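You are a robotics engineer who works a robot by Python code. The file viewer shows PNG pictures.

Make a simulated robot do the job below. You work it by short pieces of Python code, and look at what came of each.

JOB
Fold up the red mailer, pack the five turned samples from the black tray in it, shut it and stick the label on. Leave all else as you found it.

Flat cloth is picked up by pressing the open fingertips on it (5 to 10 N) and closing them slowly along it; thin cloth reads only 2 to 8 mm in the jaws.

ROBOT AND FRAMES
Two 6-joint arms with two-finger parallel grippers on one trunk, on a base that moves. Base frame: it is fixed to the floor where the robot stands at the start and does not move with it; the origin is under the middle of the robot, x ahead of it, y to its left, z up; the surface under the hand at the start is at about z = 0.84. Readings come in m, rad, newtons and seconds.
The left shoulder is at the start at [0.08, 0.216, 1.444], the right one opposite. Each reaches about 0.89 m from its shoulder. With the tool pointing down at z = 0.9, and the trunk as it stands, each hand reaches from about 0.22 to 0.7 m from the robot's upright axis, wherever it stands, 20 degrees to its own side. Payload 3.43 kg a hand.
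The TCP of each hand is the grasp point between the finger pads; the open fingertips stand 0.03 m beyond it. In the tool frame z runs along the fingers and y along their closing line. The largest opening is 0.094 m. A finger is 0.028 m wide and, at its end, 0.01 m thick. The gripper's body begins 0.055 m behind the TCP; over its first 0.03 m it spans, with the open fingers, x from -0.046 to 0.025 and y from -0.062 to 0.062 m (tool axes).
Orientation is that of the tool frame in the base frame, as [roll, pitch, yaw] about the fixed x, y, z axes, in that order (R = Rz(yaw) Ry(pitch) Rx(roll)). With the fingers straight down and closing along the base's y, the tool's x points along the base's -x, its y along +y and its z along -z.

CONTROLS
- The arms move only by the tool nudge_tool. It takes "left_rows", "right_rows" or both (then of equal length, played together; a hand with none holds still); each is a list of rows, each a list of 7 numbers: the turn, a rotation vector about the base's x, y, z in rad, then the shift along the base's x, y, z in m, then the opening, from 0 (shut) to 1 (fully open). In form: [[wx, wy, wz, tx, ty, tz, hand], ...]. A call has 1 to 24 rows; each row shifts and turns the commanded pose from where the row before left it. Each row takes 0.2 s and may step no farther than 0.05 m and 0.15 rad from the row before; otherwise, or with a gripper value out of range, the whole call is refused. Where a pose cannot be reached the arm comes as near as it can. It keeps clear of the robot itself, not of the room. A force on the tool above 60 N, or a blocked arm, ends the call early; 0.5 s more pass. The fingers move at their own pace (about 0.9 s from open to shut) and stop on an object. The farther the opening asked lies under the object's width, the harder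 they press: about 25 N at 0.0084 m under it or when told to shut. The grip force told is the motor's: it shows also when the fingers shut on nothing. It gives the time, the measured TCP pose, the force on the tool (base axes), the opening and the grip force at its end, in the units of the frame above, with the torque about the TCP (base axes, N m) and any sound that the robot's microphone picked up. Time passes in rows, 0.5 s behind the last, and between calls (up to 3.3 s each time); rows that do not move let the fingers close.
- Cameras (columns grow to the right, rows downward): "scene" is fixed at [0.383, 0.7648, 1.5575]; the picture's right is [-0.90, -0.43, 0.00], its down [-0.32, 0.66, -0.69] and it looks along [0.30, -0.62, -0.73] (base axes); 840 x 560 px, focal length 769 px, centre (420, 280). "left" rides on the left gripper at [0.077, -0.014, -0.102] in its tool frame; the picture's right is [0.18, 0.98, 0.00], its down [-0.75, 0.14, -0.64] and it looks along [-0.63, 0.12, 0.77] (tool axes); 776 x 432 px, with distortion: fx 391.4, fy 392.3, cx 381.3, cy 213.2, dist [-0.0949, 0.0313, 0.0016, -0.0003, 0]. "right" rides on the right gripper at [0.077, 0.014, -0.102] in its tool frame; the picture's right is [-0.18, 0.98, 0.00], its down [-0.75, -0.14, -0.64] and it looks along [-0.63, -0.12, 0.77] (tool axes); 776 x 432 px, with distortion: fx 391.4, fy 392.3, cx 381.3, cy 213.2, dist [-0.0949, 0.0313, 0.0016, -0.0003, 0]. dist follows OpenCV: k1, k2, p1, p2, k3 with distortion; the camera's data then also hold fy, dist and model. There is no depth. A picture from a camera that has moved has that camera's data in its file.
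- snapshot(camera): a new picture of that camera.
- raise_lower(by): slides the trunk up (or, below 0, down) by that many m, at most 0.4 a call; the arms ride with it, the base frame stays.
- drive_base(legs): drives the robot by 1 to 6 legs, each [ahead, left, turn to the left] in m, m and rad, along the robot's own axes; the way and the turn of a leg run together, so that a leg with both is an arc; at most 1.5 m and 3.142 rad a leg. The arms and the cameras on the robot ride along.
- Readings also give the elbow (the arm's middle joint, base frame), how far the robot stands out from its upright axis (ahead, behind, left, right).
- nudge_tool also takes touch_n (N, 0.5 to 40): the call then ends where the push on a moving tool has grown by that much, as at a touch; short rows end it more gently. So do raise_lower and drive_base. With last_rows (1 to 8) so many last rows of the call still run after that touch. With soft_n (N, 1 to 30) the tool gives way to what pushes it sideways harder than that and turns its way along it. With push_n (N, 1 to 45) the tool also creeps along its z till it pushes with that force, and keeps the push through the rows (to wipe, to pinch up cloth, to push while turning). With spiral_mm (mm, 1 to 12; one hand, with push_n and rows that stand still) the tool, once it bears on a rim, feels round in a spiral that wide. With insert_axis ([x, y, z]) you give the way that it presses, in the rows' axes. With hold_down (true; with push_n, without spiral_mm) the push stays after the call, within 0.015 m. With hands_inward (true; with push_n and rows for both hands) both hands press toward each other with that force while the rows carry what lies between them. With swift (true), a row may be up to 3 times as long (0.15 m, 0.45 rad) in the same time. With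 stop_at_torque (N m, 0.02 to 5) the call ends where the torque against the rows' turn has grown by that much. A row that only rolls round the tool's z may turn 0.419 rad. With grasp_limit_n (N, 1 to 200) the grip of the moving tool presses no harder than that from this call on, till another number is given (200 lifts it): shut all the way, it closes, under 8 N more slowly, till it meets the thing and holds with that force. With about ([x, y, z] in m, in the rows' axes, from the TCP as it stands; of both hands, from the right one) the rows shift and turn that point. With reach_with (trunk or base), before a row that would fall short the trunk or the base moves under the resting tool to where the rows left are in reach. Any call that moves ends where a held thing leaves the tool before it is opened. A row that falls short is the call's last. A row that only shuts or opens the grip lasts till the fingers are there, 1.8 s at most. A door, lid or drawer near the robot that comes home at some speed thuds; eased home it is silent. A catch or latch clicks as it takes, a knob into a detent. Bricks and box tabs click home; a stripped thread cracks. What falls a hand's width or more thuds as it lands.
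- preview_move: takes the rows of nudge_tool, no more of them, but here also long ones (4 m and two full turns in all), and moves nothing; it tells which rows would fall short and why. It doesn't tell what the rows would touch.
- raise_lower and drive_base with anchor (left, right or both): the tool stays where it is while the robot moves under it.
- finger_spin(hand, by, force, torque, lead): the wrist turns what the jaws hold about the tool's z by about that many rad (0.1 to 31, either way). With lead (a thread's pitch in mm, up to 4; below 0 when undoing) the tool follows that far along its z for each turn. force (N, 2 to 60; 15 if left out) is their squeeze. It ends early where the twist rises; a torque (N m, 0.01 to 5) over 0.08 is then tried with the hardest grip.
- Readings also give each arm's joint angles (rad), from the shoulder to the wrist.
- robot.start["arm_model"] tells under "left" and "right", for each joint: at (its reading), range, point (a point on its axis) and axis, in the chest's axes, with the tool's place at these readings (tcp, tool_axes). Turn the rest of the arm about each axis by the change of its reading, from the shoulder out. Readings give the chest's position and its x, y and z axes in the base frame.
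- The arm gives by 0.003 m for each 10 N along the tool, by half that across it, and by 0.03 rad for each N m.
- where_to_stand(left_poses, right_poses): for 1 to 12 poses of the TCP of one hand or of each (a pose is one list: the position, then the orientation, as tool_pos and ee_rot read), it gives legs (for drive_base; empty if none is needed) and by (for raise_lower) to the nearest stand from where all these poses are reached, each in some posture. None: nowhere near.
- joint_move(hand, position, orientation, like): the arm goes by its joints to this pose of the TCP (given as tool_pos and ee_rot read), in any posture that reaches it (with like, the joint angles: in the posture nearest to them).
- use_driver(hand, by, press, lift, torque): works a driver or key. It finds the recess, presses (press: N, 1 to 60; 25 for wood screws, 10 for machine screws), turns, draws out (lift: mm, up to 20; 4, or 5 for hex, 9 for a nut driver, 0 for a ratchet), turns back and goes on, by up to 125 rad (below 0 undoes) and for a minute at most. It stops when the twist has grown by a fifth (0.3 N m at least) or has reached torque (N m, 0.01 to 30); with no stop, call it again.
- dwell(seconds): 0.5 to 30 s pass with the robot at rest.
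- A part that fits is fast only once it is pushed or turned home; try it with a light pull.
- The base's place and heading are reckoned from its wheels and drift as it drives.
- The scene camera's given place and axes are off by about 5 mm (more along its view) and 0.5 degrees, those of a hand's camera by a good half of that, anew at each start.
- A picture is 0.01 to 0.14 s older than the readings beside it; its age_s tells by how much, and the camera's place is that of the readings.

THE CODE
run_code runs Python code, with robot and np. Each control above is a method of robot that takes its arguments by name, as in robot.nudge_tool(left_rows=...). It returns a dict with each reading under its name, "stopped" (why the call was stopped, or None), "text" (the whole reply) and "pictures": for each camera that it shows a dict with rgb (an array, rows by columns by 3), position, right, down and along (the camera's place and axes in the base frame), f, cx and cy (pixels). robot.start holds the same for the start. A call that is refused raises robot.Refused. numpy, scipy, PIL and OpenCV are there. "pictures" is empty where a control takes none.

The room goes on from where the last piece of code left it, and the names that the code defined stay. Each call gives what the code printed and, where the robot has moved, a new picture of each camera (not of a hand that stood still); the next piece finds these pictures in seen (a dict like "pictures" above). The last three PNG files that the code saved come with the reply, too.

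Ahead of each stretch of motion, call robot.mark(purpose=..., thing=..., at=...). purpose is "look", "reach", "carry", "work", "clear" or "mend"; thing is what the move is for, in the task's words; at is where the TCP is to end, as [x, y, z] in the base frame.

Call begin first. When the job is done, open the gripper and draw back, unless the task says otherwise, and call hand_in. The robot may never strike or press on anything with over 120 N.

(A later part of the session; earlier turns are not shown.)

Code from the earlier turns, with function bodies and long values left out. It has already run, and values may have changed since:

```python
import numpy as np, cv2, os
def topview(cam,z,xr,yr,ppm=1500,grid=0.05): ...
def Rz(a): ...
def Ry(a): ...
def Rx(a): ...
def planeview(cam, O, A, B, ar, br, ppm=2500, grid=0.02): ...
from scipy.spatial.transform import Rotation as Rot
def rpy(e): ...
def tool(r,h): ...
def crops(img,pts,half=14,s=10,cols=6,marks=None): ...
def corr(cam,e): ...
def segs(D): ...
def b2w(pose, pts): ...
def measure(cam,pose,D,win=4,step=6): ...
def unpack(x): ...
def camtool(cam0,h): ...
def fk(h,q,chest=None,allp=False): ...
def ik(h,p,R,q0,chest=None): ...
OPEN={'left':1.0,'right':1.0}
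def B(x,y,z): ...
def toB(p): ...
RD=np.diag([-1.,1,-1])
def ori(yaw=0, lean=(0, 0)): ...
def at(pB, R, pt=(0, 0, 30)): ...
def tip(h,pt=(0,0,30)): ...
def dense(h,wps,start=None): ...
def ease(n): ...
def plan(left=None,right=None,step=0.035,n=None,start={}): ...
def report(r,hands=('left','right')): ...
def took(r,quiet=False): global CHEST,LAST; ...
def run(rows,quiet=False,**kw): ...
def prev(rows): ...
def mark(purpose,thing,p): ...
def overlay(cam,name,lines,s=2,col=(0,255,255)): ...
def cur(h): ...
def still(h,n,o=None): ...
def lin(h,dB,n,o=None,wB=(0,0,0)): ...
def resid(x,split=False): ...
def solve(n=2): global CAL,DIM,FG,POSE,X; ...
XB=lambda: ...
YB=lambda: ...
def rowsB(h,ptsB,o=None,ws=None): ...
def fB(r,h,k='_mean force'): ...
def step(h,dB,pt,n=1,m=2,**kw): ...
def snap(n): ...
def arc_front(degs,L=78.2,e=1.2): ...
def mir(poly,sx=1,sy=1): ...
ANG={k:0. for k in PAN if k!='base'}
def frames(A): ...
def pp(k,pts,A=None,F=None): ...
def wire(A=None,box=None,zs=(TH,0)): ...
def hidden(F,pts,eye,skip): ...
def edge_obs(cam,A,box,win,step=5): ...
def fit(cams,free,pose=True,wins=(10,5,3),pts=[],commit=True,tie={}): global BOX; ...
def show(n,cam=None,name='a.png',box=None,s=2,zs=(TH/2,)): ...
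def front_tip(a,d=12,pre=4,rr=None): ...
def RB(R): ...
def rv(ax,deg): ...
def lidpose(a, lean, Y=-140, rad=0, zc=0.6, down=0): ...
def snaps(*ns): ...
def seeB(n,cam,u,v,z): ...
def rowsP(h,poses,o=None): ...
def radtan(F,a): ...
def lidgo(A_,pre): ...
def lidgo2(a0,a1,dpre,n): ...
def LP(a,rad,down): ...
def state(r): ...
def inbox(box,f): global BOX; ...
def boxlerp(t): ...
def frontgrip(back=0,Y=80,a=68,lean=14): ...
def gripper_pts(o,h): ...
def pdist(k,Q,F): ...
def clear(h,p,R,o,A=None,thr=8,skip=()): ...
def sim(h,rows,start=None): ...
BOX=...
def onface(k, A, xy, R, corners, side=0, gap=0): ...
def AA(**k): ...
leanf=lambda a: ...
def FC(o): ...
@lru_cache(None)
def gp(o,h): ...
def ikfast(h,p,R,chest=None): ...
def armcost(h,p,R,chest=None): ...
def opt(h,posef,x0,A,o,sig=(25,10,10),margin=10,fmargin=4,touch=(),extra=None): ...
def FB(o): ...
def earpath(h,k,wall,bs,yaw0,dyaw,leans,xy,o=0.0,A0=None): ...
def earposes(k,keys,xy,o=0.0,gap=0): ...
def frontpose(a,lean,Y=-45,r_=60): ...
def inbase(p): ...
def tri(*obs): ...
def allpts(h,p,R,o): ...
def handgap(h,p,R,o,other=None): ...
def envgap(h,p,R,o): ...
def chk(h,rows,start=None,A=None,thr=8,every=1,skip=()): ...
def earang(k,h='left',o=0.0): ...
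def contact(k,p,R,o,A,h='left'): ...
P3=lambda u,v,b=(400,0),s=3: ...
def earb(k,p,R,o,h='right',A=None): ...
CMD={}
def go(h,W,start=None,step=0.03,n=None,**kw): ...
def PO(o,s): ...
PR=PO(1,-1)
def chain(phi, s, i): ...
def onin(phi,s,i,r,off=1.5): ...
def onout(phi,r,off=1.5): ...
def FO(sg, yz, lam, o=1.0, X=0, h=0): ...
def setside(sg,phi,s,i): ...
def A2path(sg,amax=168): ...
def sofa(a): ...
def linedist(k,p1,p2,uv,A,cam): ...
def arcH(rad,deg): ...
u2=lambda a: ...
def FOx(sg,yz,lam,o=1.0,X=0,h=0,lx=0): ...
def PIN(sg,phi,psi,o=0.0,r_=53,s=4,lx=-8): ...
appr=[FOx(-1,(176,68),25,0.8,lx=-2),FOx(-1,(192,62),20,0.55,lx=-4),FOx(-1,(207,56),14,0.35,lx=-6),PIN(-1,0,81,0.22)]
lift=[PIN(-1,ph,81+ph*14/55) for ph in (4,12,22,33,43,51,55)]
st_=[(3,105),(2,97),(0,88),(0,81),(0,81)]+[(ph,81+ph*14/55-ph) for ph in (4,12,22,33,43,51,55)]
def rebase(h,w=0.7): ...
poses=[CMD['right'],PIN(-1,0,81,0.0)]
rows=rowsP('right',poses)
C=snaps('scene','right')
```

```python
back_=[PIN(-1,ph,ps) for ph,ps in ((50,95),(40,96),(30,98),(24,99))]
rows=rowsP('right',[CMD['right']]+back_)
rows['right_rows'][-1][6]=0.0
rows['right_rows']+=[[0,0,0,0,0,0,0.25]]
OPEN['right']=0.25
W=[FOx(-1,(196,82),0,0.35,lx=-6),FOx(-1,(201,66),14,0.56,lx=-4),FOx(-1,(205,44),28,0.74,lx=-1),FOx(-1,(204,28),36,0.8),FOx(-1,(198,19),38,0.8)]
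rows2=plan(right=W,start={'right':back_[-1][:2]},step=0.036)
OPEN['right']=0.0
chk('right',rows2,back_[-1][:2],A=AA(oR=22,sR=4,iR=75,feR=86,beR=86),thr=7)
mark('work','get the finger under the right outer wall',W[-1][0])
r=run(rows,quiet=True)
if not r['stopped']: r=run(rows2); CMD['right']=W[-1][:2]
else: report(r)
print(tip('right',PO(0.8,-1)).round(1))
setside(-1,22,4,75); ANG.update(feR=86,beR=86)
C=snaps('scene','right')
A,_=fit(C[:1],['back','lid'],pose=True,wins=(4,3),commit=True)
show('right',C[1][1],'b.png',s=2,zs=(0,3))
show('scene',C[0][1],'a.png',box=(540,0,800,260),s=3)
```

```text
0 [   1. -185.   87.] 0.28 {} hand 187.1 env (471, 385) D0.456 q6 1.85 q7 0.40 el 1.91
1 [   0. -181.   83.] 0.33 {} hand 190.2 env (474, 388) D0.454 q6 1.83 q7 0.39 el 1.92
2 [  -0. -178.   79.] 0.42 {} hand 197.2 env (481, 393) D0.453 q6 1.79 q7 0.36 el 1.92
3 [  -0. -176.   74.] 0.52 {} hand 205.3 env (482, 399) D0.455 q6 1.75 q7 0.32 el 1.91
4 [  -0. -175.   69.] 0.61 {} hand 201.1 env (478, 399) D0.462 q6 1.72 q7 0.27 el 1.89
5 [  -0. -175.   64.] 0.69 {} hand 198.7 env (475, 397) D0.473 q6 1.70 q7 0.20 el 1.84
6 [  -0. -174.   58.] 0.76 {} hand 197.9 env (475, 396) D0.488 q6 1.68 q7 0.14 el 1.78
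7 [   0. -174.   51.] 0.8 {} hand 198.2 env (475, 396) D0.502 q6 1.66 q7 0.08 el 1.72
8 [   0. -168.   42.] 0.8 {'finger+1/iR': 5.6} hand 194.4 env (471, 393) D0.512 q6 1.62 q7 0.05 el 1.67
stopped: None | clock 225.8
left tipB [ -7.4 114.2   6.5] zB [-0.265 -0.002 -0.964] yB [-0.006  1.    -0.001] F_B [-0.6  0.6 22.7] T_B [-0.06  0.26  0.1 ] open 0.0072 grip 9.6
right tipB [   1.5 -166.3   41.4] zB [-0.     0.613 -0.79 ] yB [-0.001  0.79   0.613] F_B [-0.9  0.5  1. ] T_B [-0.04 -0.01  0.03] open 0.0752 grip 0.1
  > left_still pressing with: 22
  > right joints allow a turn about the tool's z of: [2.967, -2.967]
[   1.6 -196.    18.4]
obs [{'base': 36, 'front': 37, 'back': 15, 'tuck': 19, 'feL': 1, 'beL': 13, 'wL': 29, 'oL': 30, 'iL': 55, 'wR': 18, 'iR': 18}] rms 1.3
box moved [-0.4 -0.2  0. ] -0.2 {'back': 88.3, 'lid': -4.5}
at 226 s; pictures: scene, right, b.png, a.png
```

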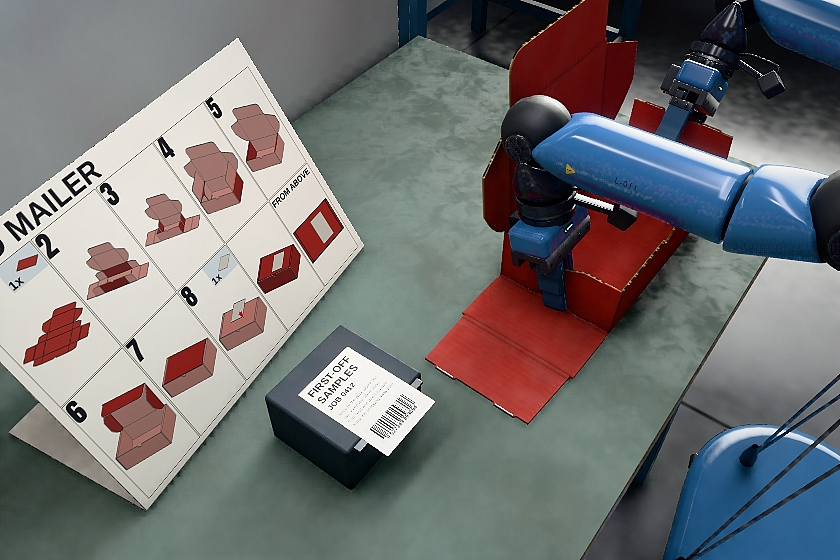

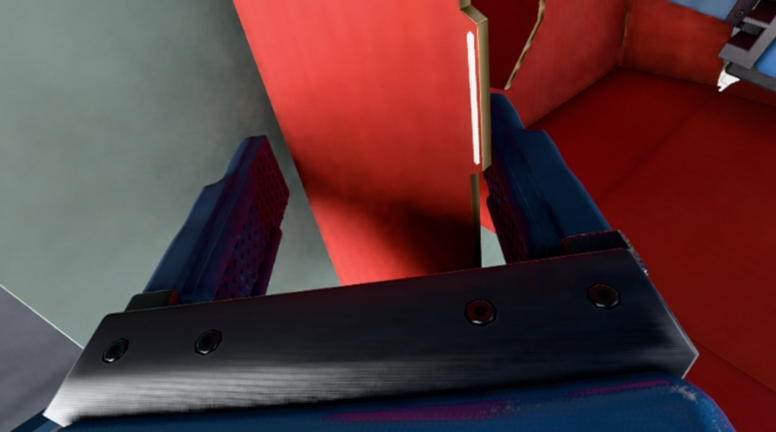

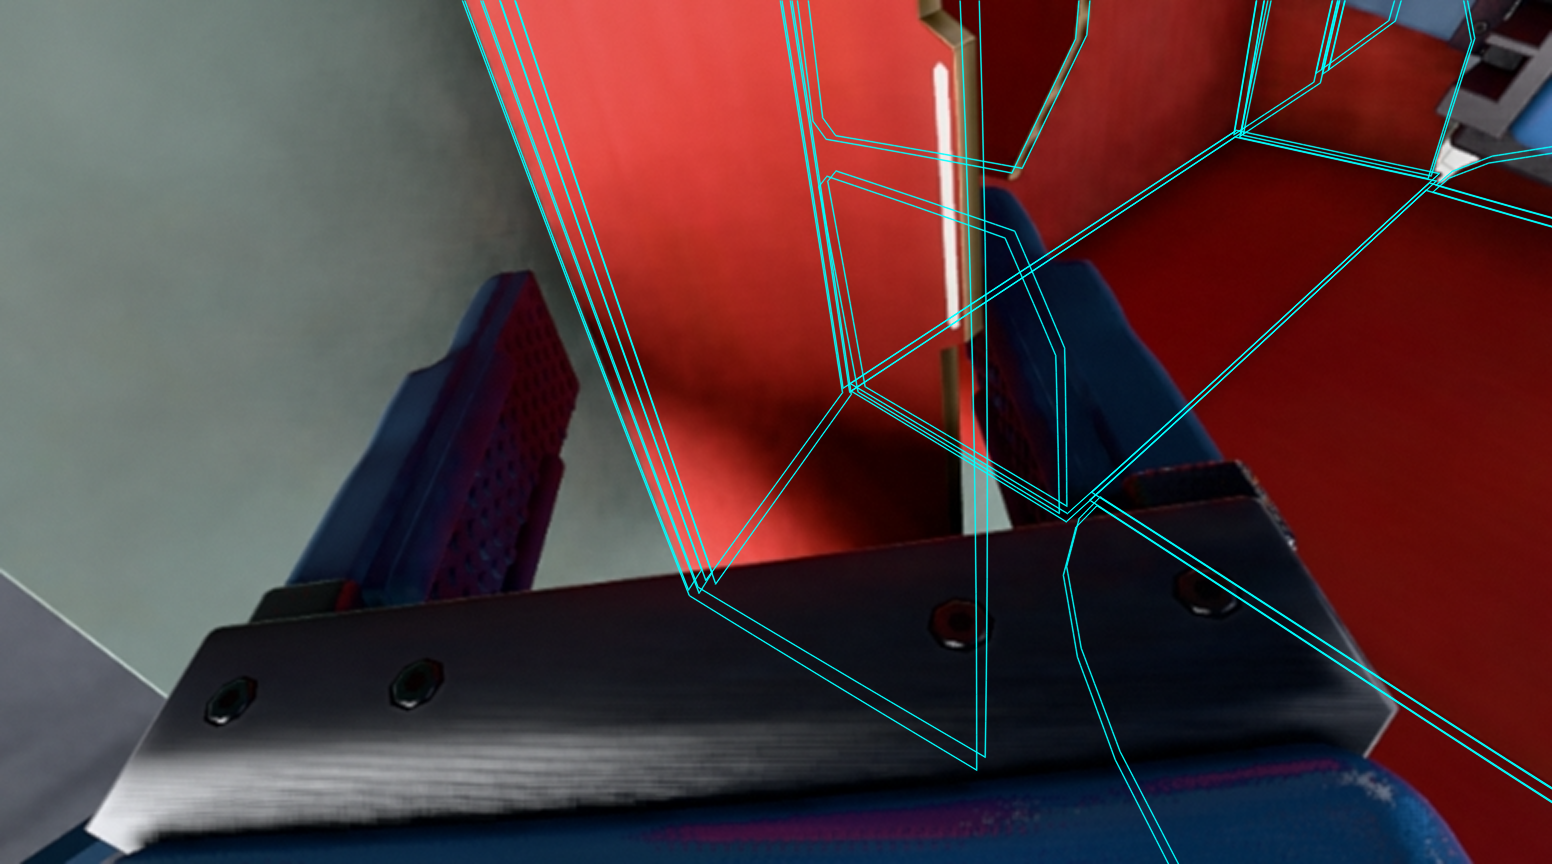

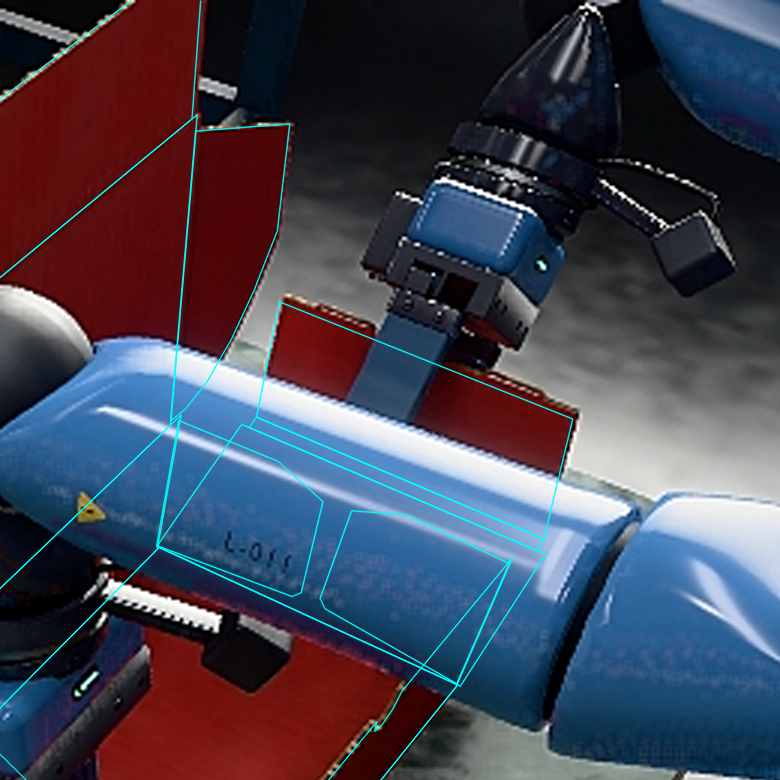

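```python
def raisepath(sg):
    W=[FO(sg,onout(ph,83.8),38,o,h=15) for ph,o in ((24,0.82),(32,0.95),(41,1.0),(50,1.0))]
    W+=[FO(sg,onout(ph,r_),38,1.0) for ph,r_ in ((60,67),(70,65),(79,63),(85,62),(87,62))]
    return W
W=raisepath(-1); phs=[24,32,41,50,60,70,79,85,87]
rows=rowsP('right',[CMD['right']]+W)
chk('right',rows,CMD['right'],A=lambda i:AA(oR=phs[i],sR=4,iR=72,feR=88,beR=88),thr=7)
mark('work','raise the right outer wall',W[-1][0])
r=run(rows); CMD['right']=W[-1][:2]
print(tip('right',PR).round(1))
setside(-1,86,4,72); ANG.update(feR=90,beR=90)
C=snaps('scene','right')
show('right',C[1][1],'b.png',s=2,zs=(0,3))
show('scene',C[0][1],'a.png',box=(540,0,800,260),s=3)
```

```text
0 [   0. -156.   46.] 0.82 {'finger+1/feR': 4.4, 'finger+1/beR': 4.8, 'finger-1/oR': 2.7, 'finger-1/sR': -0.0, 'finger-1/iR': -0.0} hand 180.4 env (457, 383) D0.509 q6 1.61 q7 0.09 el 1.69
1 [   0. -145.   60.] 0.95 {'finger-1/oR': 2.3, 'finger-1/sR': 0.1, 'finger-1/iR': 0.1} hand 164.8 env (443, 371) D0.499 q6 1.63 q7 0.14 el 1.73
2 [   0. -136.   72.] 1.0 {'finger-1/oR': 1.3, 'finger-1/sR': 0.3, 'finger-1/iR': 0.3} hand 153.5 env (432, 362) D0.491 q6 1.64 q7 0.18 el 1.77
3 [  -0. -127.   82.] 1.0 {'finger-1/oR': 0.2, 'finger-1/sR': 0.3, 'finger-1/iR': 0.4} hand 144.3 env (424, 355) D0.485 q6 1.65 q7 0.22 el 1.79
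4 [  -0. -116.   88.] 1.0 {'finger-1/oR': 0.0, 'finger-1/sR': 1.7, 'finger-1/iR': 3.0} hand 133.3 env (413, 347) D0.482 q6 1.64 q7 0.26 el 1.80
5 [   0. -105.   91.] 1.0 {'finger-1/oR': 0.0, 'finger-1/sR': 4.0, 'finger-1/iR': 6.7} hand 122.2 env (403, 339) D0.481 q6 1.63 q7 0.29 el 1.81
6 [  0. -94.  92.] 1.0 {'finger+1/iR': 6.5, 'finger-1/oR': 0.0, 'finger-1/sR': 6.7} hand 112.1 env (393, 332) D0.482 q6 1.62 q7 0.31 el 1.80
7 [ -0. -88.  92.] 1.0 {'finger-1/feR': 6.3, 'finger-1/beR': 6.2, 'finger-1/oR': 0.0} hand 105.5 env (386, 327) D0.483 q6 1.61 q7 0.32 el 1.80
8 [ -0. -86.  92.] 1.0 {'finger-1/feR': 4.1, 'finger-1/beR': 4.0, 'finger-1/oR': 0.0} hand 103.3 env (384, 326) D0.483 q6 1.60 q7 0.33 el 1.80
stopped: None | clock 227.9
left tipB [ -7.4 114.3   6.5] zB [-0.265 -0.003 -0.964] yB [-0.008  1.    -0.001] F_B [-1.6  1.4 23.6] T_B [-0.04 -0.38 -0.01] open 0.0072 grip 9.1
right tipB [  1.5 -86.   91.9] zB [ 0.002  0.612 -0.791] yB [-0.006  0.791  0.612] F_B [ 0.6 -2.5 -0.5] T_B [-0.07 -0.02  0.02] open 0.094 grip 0.1
  > left_still pressing with: 22
  > right joints allow a turn about the tool's z of: [2.618, -3.316]
[   1.7 -123.2   63.1]
at 228 s; pictures: scene, right, b.png, a.png
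```

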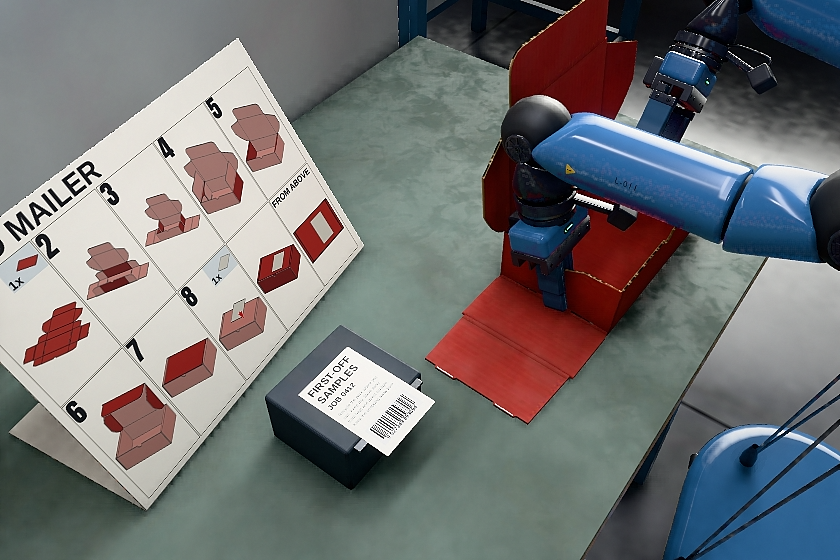

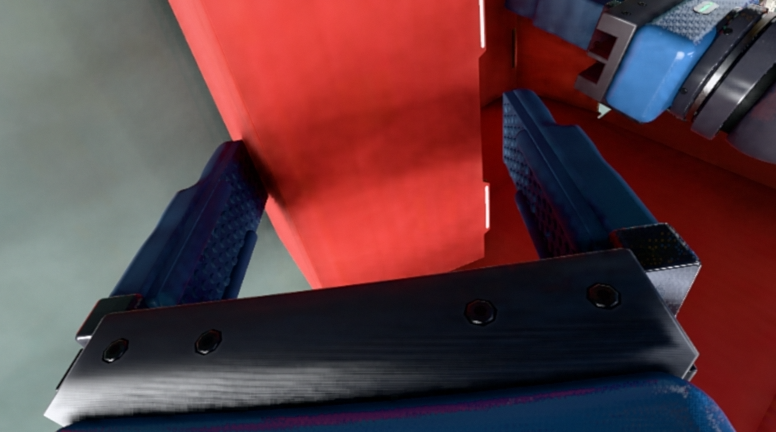

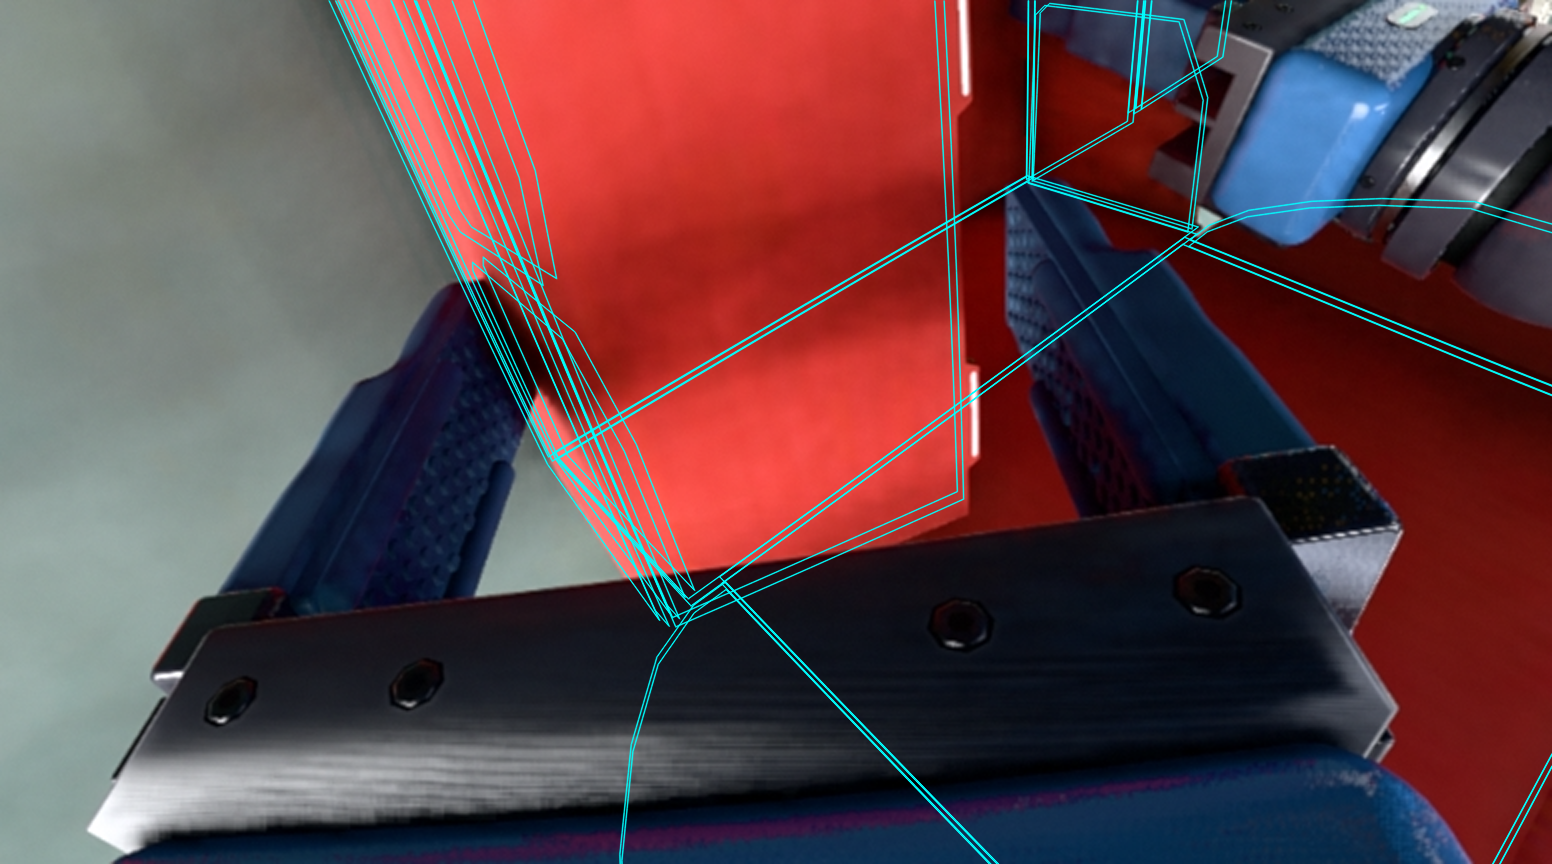

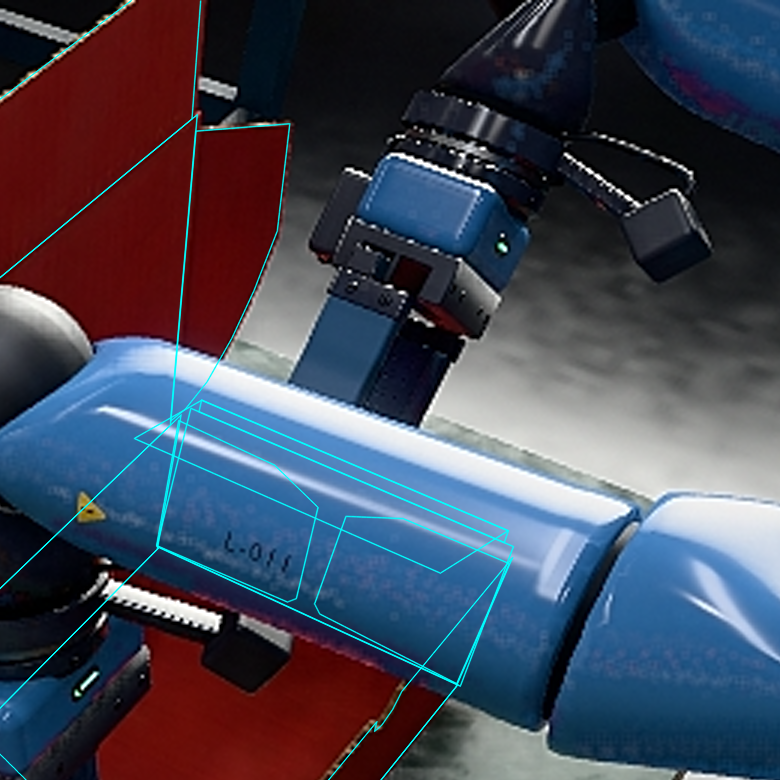

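```python
def two(sg,pin,pout,X=0):
    d=np.array(pin)-np.array(pout); o=np.linalg.norm(d); lam=np.degrees(np.arctan2(d[1],-d[0]))
    return FO(sg,pout,lam,min(1.0,o/94),X=X),o,lam
def rollpath(sg,keys):
    out=[]
    for psi,s,r_,yo,zo in keys:
        q,o,lam=two(sg,onin(89,s,psi-89-s,r_),(yo,zo)); out.append(q); print(psi,onin(89,s,psi-89-s,r_).round(),round(o),round(lam,1))
    return out
KR=[(152,4,66,121.5,62),(160,4,60,120.5,62),(172,5,58,120,60),(186,7,58,119.6,55),(201,10,58,119.3,47),(216,14,58,118.8,39),(230,18,58,118.3,32),(242,22,58,118,27),(250,35,58,117.8,24)]
W=rollpath(-1,KR)
rows=rowsP('right',[CMD['right']]+W)
print(np.linalg.norm(np.array(rows['right_rows'])[:,:3],axis=1).round(3))
chk('right',rows,CMD['right'],A=lambda i:AA(oR=89,sR=KR[i][1],iR=KR[i][0]-89-KR[i][1]),thr=4)
```

```text
152 [ 61. 118.] 82 43.2
160 [ 63. 108.] 74 38.7
172 [62. 96.] 68 31.4
186 [61. 81.] 64 24.3
201 [64. 67.] 59 19.4
216 [70. 53.] 51 16.1
230 [79. 42.] 41 14.7
242 [88. 35.] 31 15.4
250 [94. 31.] 24 16.7
[0.091 0.078 0.128 0.125 0.084 0.058 0.023 0.012 0.022]
0 [  0. -91.  90.] 0.88 {'finger+1/iR': -0.0, 'finger-1/oR': 0.9} hand 116.6 env (397, 335) D0.491 q6 1.58 q7 0.25 el 1.76
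1 [  0. -92.  85.] 0.78 {'finger+1/iR': -0.0, 'finger-1/oR': -0.1} hand 117.8 env (397, 336) D0.488 q6 1.59 q7 0.29 el 1.78
2 [  0. -91.  78.] 0.73 {'finger+1/iR': -0.0, 'finger-1/feR': 3.8, 'finger-1/beR': 3.8, 'finger-1/oR': -0.5} hand 115.5 env (394, 334) D0.486 q6 1.62 q7 0.36 el 1.79
3 [ -0. -90.  68.] 0.69 {'finger+1/iR': 0.0, 'finger-1/feR': 3.4, 'finger-1/beR': 3.4, 'finger-1/oR': -0.8} hand 114.3 env (392, 333) D0.490 q6 1.64 q7 0.42 el 1.77
4 [  0. -91.  57.] 0.63 {'finger+1/iR': 0.0, 'finger-1/feR': 3.1, 'finger-1/beR': 3.1, 'finger-1/oR': -1.0} hand 118.3 env (394, 335) D0.497 q6 1.65 q7 0.45 el 1.74
5 [  0. -94.  46.] 0.54 {'finger+1/iR': 0.0, 'finger-1/feR': 2.6, 'finger-1/beR': 2.6, 'finger-1/oR': -1.4} hand 126.1 env (400, 338) D0.505 q6 1.65 q7 0.46 el 1.71
6 [ -0. -99.  37.] 0.43 {'finger+1/iR': -0.0, 'finger-1/feR': 2.1, 'finger-1/beR': 2.1, 'finger-1/oR': -1.3} hand 132.5 env (409, 339) D0.510 q6 1.64 q7 0.46 el 1.68
7 [  -0. -103.   31.] 0.33 {'finger+1/iR': 0.0, 'finger-1/feR': 1.8, 'finger-1/beR': 1.8, 'finger-1/oR': -1.1} hand 138.3 env (419, 343) D0.512 q6 1.62 q7 0.44 el 1.67
8 [  -0. -106.   27.] 0.26 {'finger+1/sR': 3.9, 'finger+1/iR': -0.0, 'finger-1/feR': 1.6, 'finger-1/beR': 1.6, 'finger-1/oR': -1.0} hand 143.2 env (423, 347) D0.513 q6 1.60 q7 0.41 el 1.67
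at 228 s; pictures: none, as the robot has not moved
```

```python
def rollpath(sg,keys):
    out=[]
    for psi,s,r_,yo,lam in keys:
        pin=onin(89,s,psi-89-s,r_); zo=pin[1]-(yo-pin[0])*np.tan(np.radians(lam))
        q,o,l=two(sg,pin,(yo,zo)); out.append(q); print(psi,pin.round(),round(zo),round(o),round(l,1))
    return out
KR=[(154,4,68,122,40),(162,4,60,120.8,36.5),(173,5,58,120,30),(186,7,58,119.6,23.5),(200,10,58,119.3,17),(214,14,58,118.8,11.5),(228,18,58,118.5,7),(240,22,59,118.2,4),(249,33,60,118,2)]
W=rollpath(-1,KR)
rows=rowsP('right',[CMD['right']]+W)
print(np.linalg.norm(np.array(rows['right_rows'])[:,:3],axis=1).round(3))
mark('work','roll the right inner wall over the ears',W[-1][0])
r=run(rows); CMD['right']=W[-1][:2]
setside(-1,88,33,128)
C=snaps('scene','right','left')
show('right',C[1][1],'b.png',s=2,zs=(0,3))
```

```text
154 [ 59. 117.] 64 83 40.0
162 [ 62. 106.] 63 73 36.5
173 [62. 95.] 61 68 30.0
186 [61. 81.] 56 64 23.5
200 [63. 68.] 50 59 17.0
214 [69. 55.] 45 51 11.5
228 [78. 44.] 39 41 7.0
240 [86. 35.] 33 32 4.0
249 [93. 30.] 29 25 2.0
[0.035 0.061 0.113 0.113 0.113 0.096 0.079 0.052 0.035]
stopped: None | clock 230.1
left tipB [ -7.4 113.9   5.6] zB [-0.265 -0.003 -0.964] yB [-0.008  1.    -0.001] F_B [ 1.2  1.7 21.8] T_B [-0.03  0.13  0.08] open 0.0072 grip 9.1
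right tipB [   2.  -106.2   33.4] zB [ 0.     0.035 -0.999] yB [0.    0.999 0.035] F_B [ 0.3 -2.5 10.3] T_B [0.14 0.01 0.  ] open 0.0275 grip 4.7
  > left_still pressing with: 22
  > right joints allow a turn about the tool's z of: [2.443, -3.491]
at 230 s; pictures: scene, right, b.png
```

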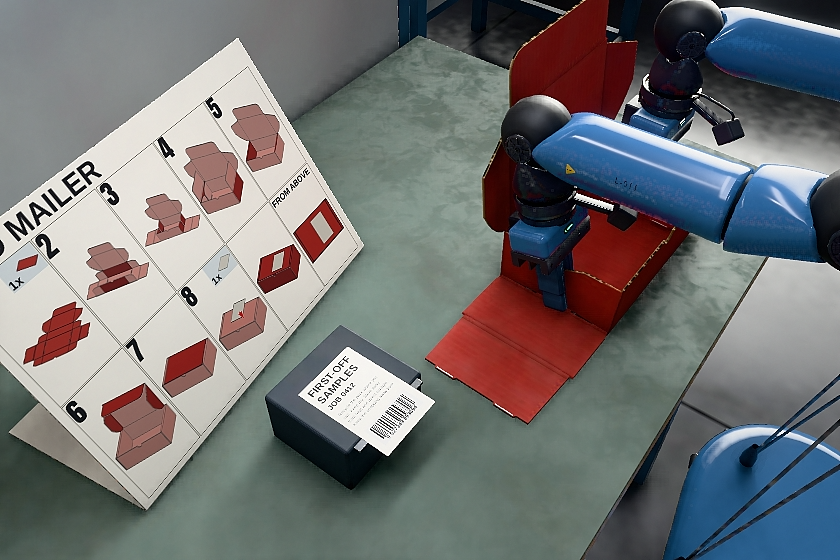

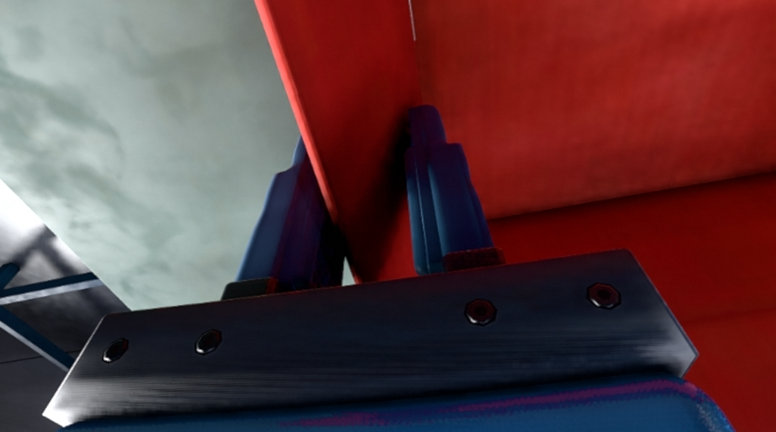

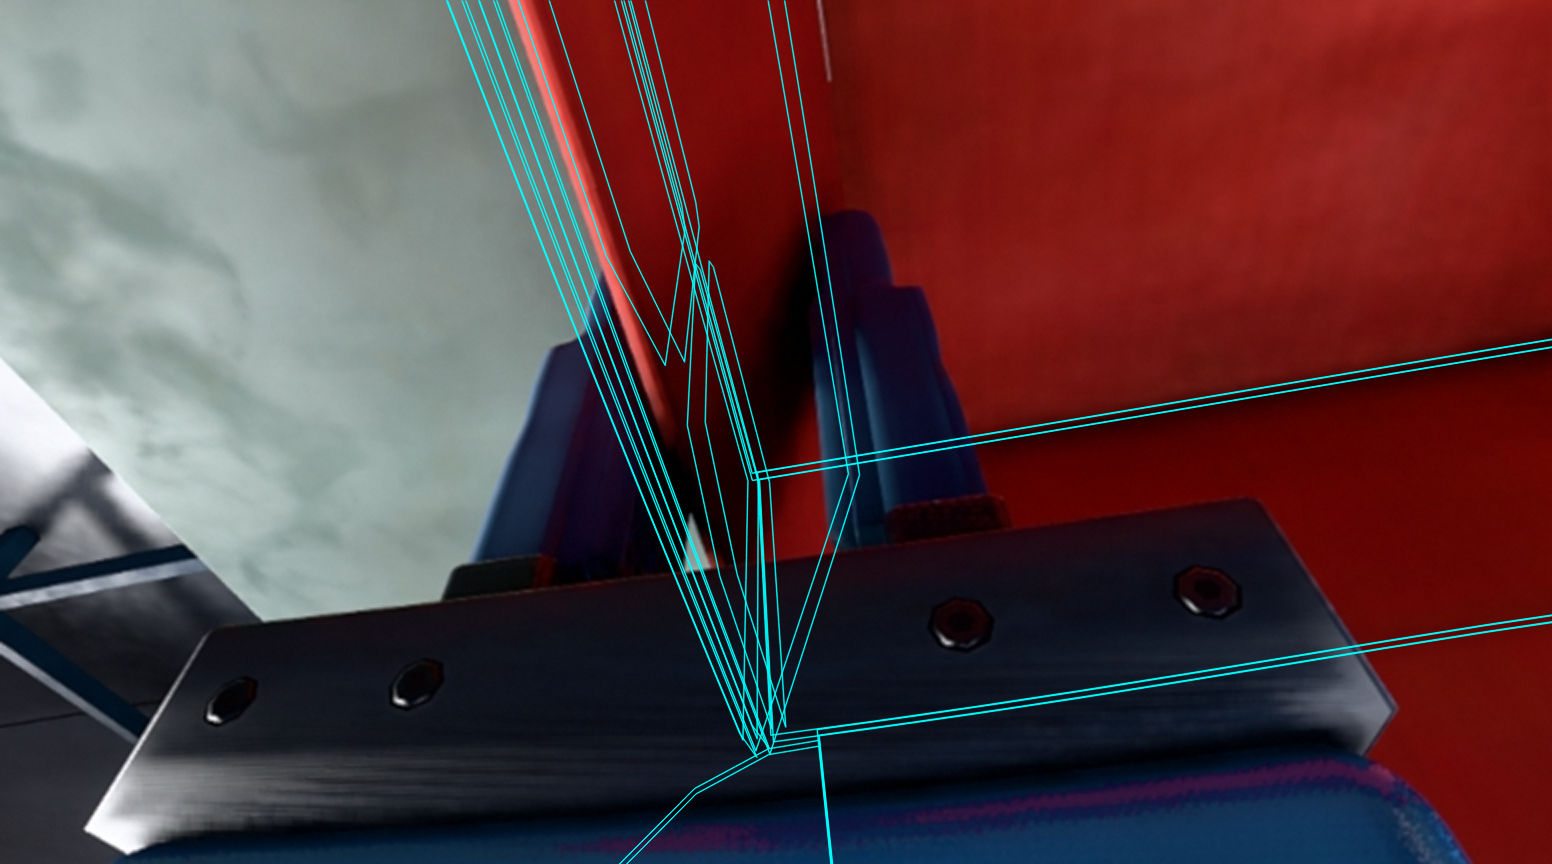

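```python
W=[(*at((0,-108.3,26),ori(0,(0,-1.2))),0.21),(*at((0,-111.2,23),ori(0,(0,-0.4))),0.15),(*at((0,-113,21),ori(0)),0.09),(*at((0,-113.5,20),ori(0)),0.04)]
rows=rowsP('right',[CMD['right']]+W); rows['right_rows']+=[[0,0,0,0,0,0,0.04]]
mark('work','press the right inner wall home',W[-1][0])
r=run(rows); CMD['right']=W[-1][:2]
setside(-1,90,85,95)
C=snaps('scene','right')
show('right',C[1][1],'b.png',s=2,zs=(0,3))
show('scene',C[0][1],'a.png',box=(440,100,760,450),s=3)
```

```text
stopped: None | clock 231.3
left tipB [ -7.7 113.7   5.4] zB [-0.264 -0.002 -0.964] yB [-0.009  1.    -0.   ] F_B [ 3.4  1.5 19.2] T_B [-0.02  0.16  0.03] open 0.0072 grip 9.4
right tipB [   2.5 -113.6   24.5] zB [ 0.002  0.004 -1.   ] yB [-0.001  1.     0.004] F_B [-4.1 -2.3 14.7] T_B [ 0.13  0.16 -0.01] open 0.0141 grip 20.7
  > left_still pressing with: 22
  > right joints allow a turn about the tool's z of: [2.443, -3.491]
at 232 s; pictures: scene, right, b.png, a.png
```

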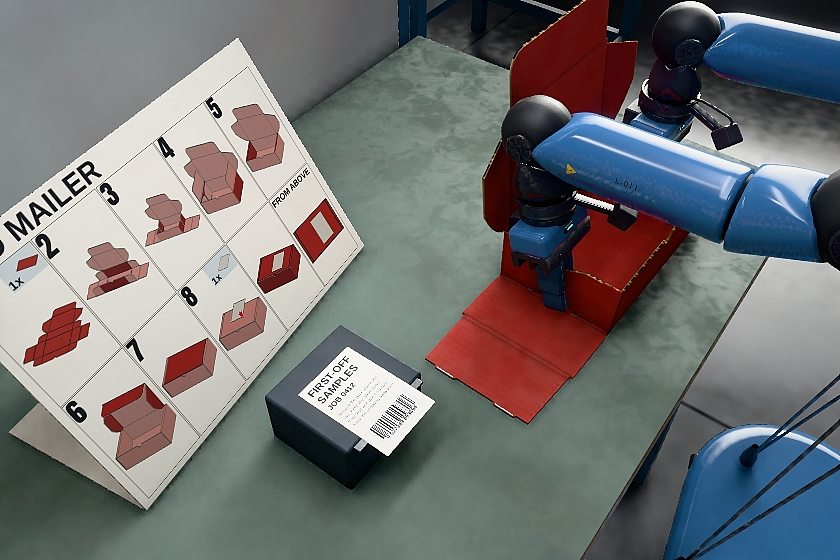

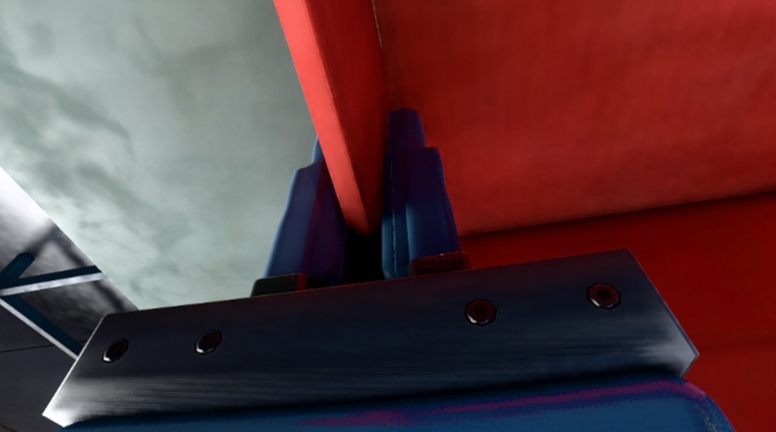

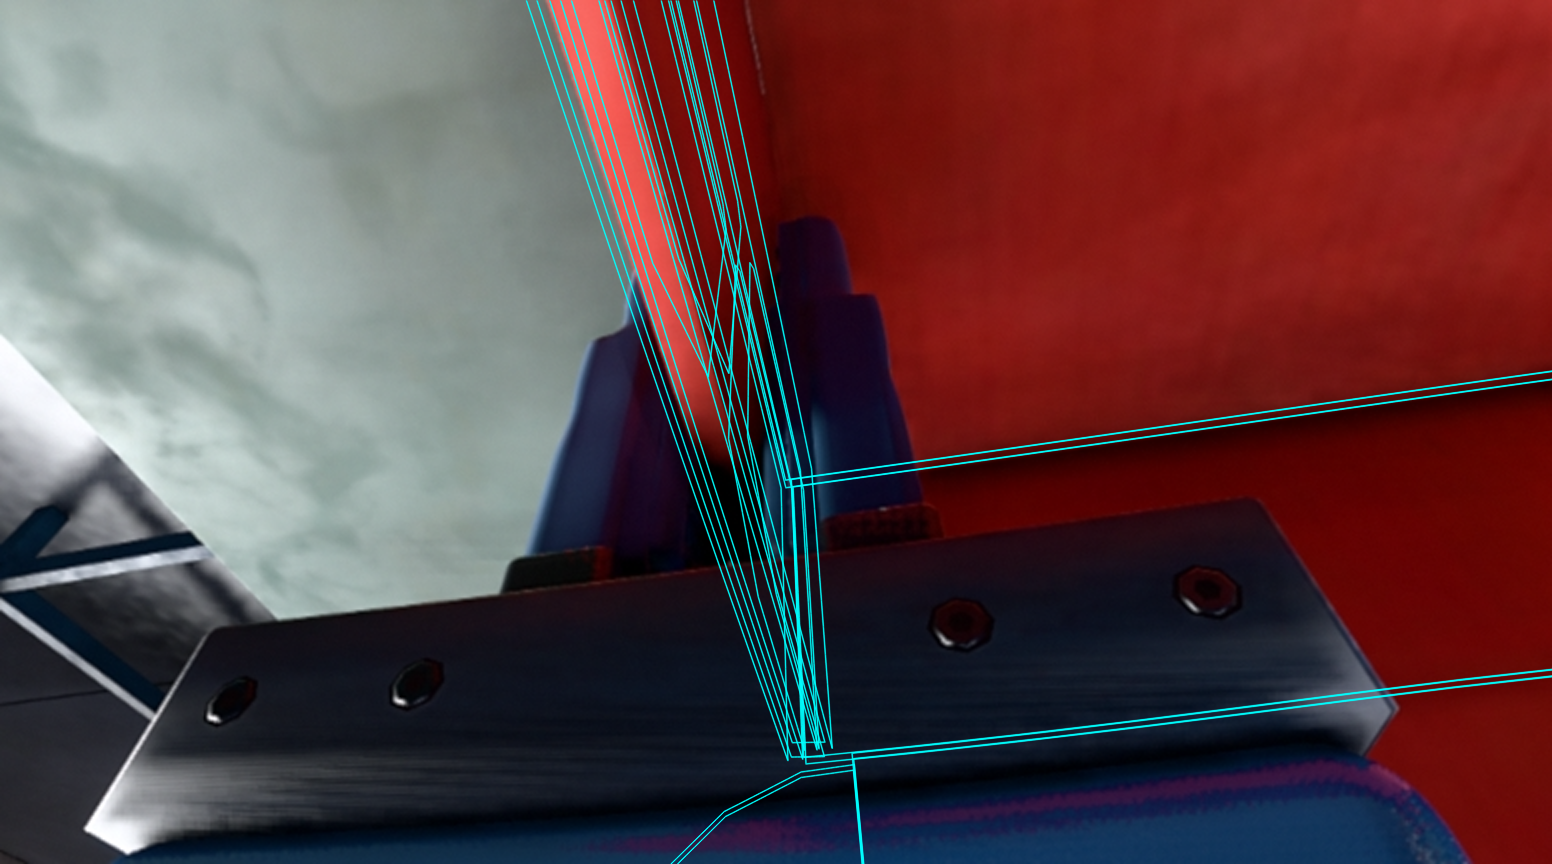

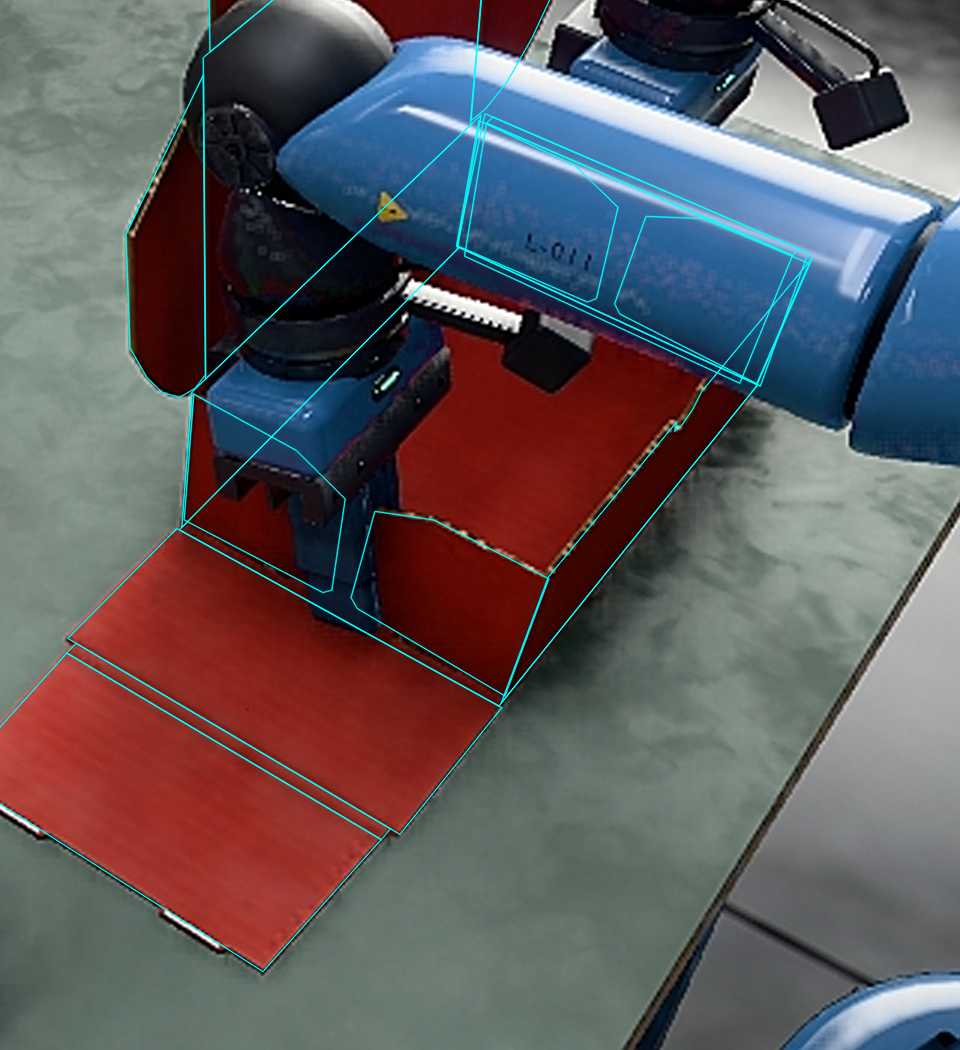

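```python
Rt=ori(0,(-23,0))
rows={'right_rows':rowsP('right',[CMD['right'],(*at((1,-111,23),ori(0)),0.25)])['right_rows']}
OPEN['right']=0.25
W=[(*at((14,-110,17.5),Rt),0.25)]
rows['right_rows']+=plan(right=W,start={'right':at((1,-111,23),ori(0))},n=6)['right_rows']
print(ikfast('right',*W[0][:2]),handgap('right',*W[0]),clear('right',*W[0],thr=8))
prev(rows)
mark('work','press the right inner wall home',W[-1][0])
r=run(rows); CMD['right']=W[-1][:2]
print('palm edge',tip('right',(25,0,-55)).round(1),'tip corner',tip('right',(14,0,30)).round(1))
C=snaps('scene','right')
show('right',C[1][1],'b.png',s=2,zs=(0,3))
```

```text
{'D': np.float64(0.5019783246200179), 'el': np.float64(1.7177905038989947), 'q5': np.float64(-0.24679434909831952), 'q6': np.float64(1.3507274979091044), 'q7': np.float64(0.6748710978775548), 'az': np.float64(0.44174177383519436), 'up': np.float64(-1.5199233545357633)} 119.8 {'finger-1/feR': 5.6, 'finger-1/beR': 5.5, 'finger-1/oR': 2.2, 'finger-1/sR': 2.3, 'body/oR': 4.9, 'body/sR': 4.5, 'body/iR': 4.5}
preview: every row is in reach
stopped: None | clock 235.1
left tipB [ -7.6 113.8   5.6] zB [-0.263 -0.002 -0.965] yB [-0.009  1.    -0.   ] F_B [-1.3  0.6 23.8] T_B [-0.02 -0.62  0.02] open 0.0072 grip 8.7
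right tipB [  16.3 -109.8   19. ] zB [ 0.391 -0.001 -0.921] yB [-0.001  1.    -0.001] F_B [-0.5  1.  -0.5] T_B [ 0.08 -0.02 -0.01] open 0.0241 grip 0.4
  > left_still pressing with: 22
  > right joints allow a turn about the tool's z of: [2.269, -3.665]
palm edge [ -39.9 -109.8   87.5] tip corner [   3.4 -109.8   13.6]
at 235 s; pictures: scene, right, b.png
```

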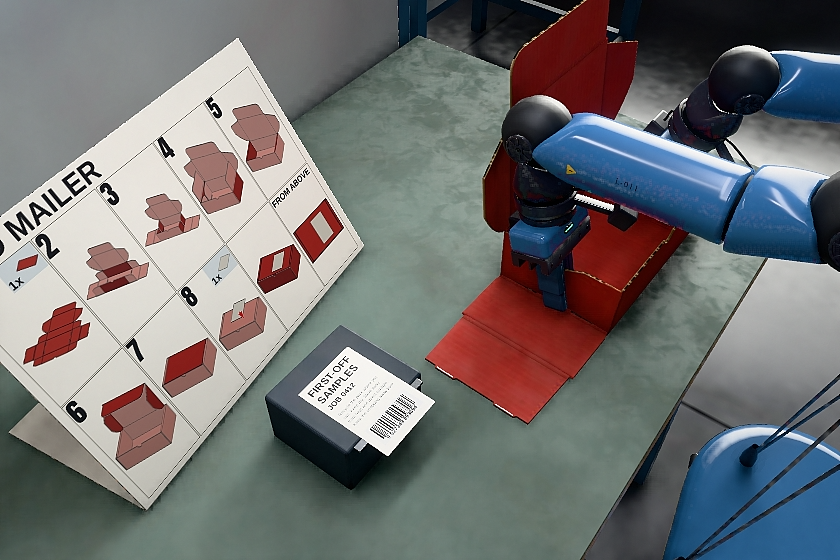

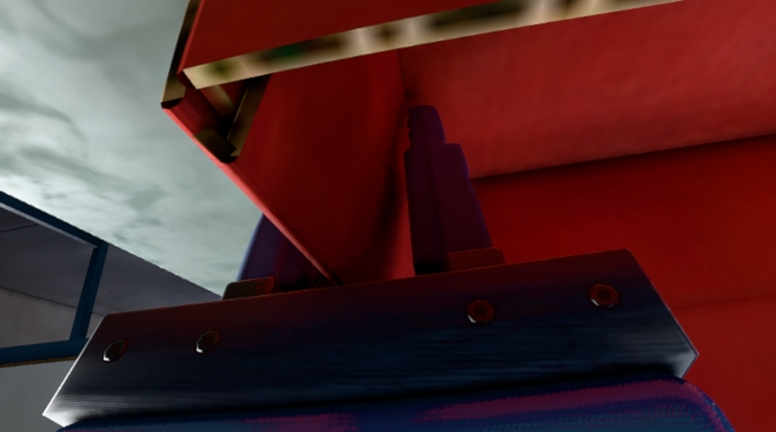

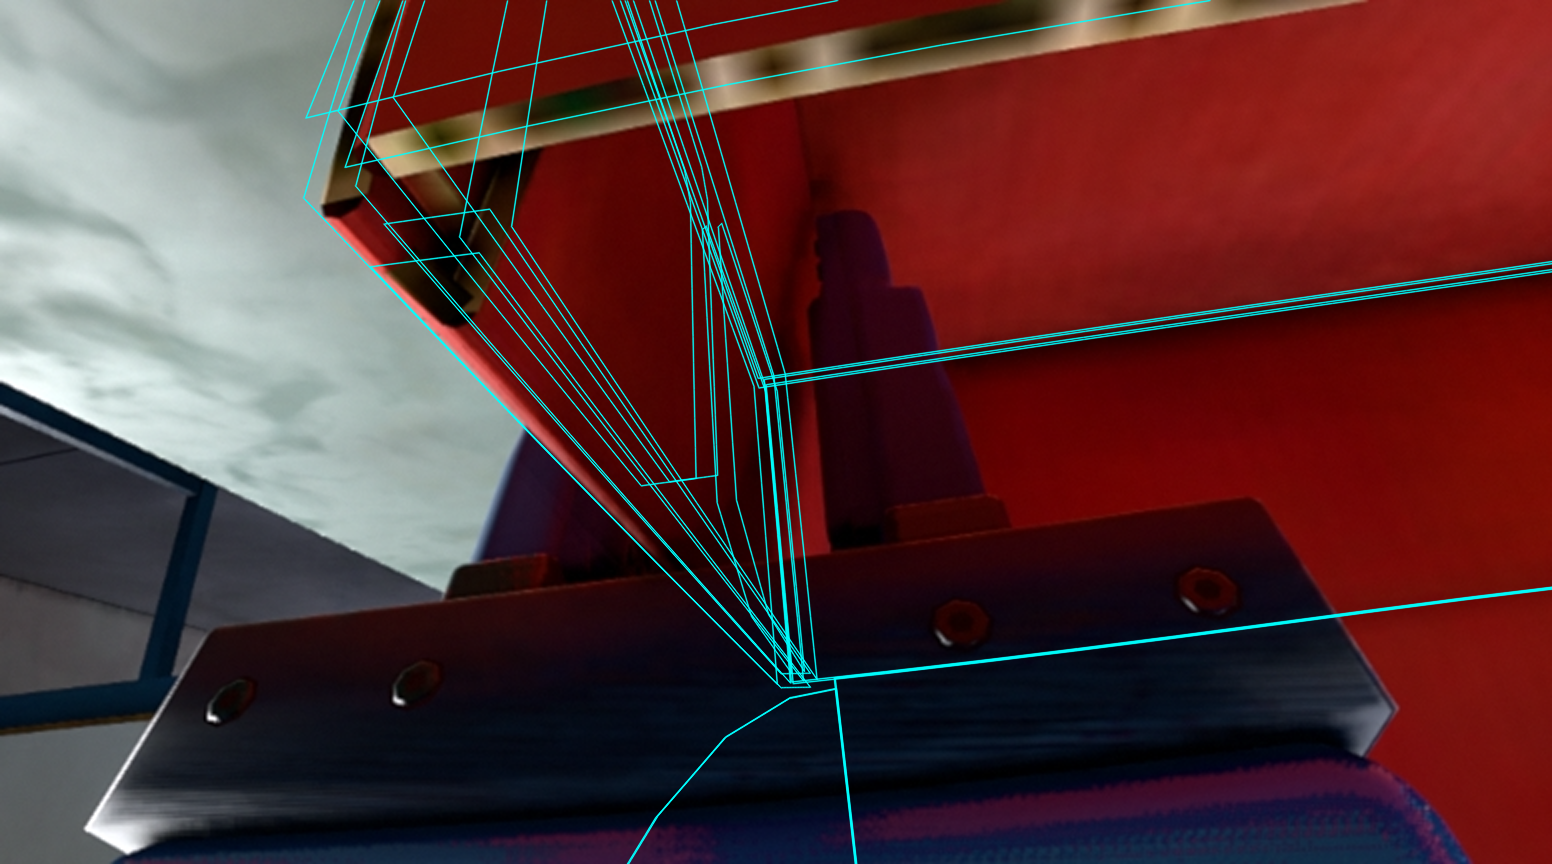

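```python
r=run(still('right',6),push_n=24,insert_axis=[0,0,-1])
print('palm edge',tip('right',(25,0,-55)).round(1),'tip corner',tip('right',(14,0,30)).round(1))
print(r['text'])
```

```text
stopped: None | clock 236.8
left tipB [ -7.7 114.    5.3] zB [-0.262 -0.002 -0.965] yB [-0.009  1.     0.   ] F_B [ 2.   1.3 22.6] T_B [-0.01 -0.4   0.04] open 0.0072 grip 9.0
right tipB [  14.5 -108.3   11.9] zB [ 0.377 -0.002 -0.926] yB [ 0.004  1.    -0.001] F_B [-2.5 -2.  20.6] T_B [-0.14  0.71 -0.13] open 0.0246 grip 2.4
  > left_mean force: [2.07, 1.0, 21.23]
  > left_still pressing with: 22
  > right_mean force: [-2.1, -0.36, 17.04]
  > right joints allow a turn about the tool's z of: [2.269, -3.665]
palm edge [ -40.7 -108.1   81.3] tip corner [   1.6 -108.3    6.7]
clock: 236.8
left_tool_pos: [0.5076, 0.1302, 0.874]
left_ee_rot: [3.141, -0.265, 2.933]
left_force: [2.2, 0.8, 22.6]
left_mean force: [2.07, 1.0, 21.23]
left_still pressing with: 22
left_ft_torque: [-0.1, -0.39, 0.04]
left_opening: 0.0072
left_finger_force: 9.0
left_joint angles: [-0.197, 0.408, 0.0, 1.105, -0.002, -1.782, -0.012]
left_elbow: [0.2532, 0.181, 1.1239]
right_tool_pos: [0.462, -0.0876, 0.8806]
right_ee_rot: [-3.141, 0.385, 2.921]
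right_force: [-2.9, -1.4, 20.6]
right_mean force: [-2.1, -0.36, 17.04]
right_ft_torque: [0.02, 0.72, -0.13]
right_opening: 0.0246
right_finger_force: 2.4
right_joint angles: [-0.438, -0.037, 0.0, 1.684, -0.239, -1.346, 0.677]
right_elbow: [0.1002, -0.2078, 1.0802]
right joints allow a turn about the tool's z of: [2.269, -3.665]
trunk travel left (down, up): [-0.776, 0.064]
robot x, y, heading: [0.0005, 0.0006, 0.002]
stands out: [0.613, 0.332, 0.304, 0.309]
chest position: [-0.0043, 0.0001, 1.4433]
chest axes: [[1.0, 0.0, 0.0036], [0.0, 1.0, 0.0002], [-0.0036, -0.0002, 1.0]]
at 237 s; pictures: scene, right
```

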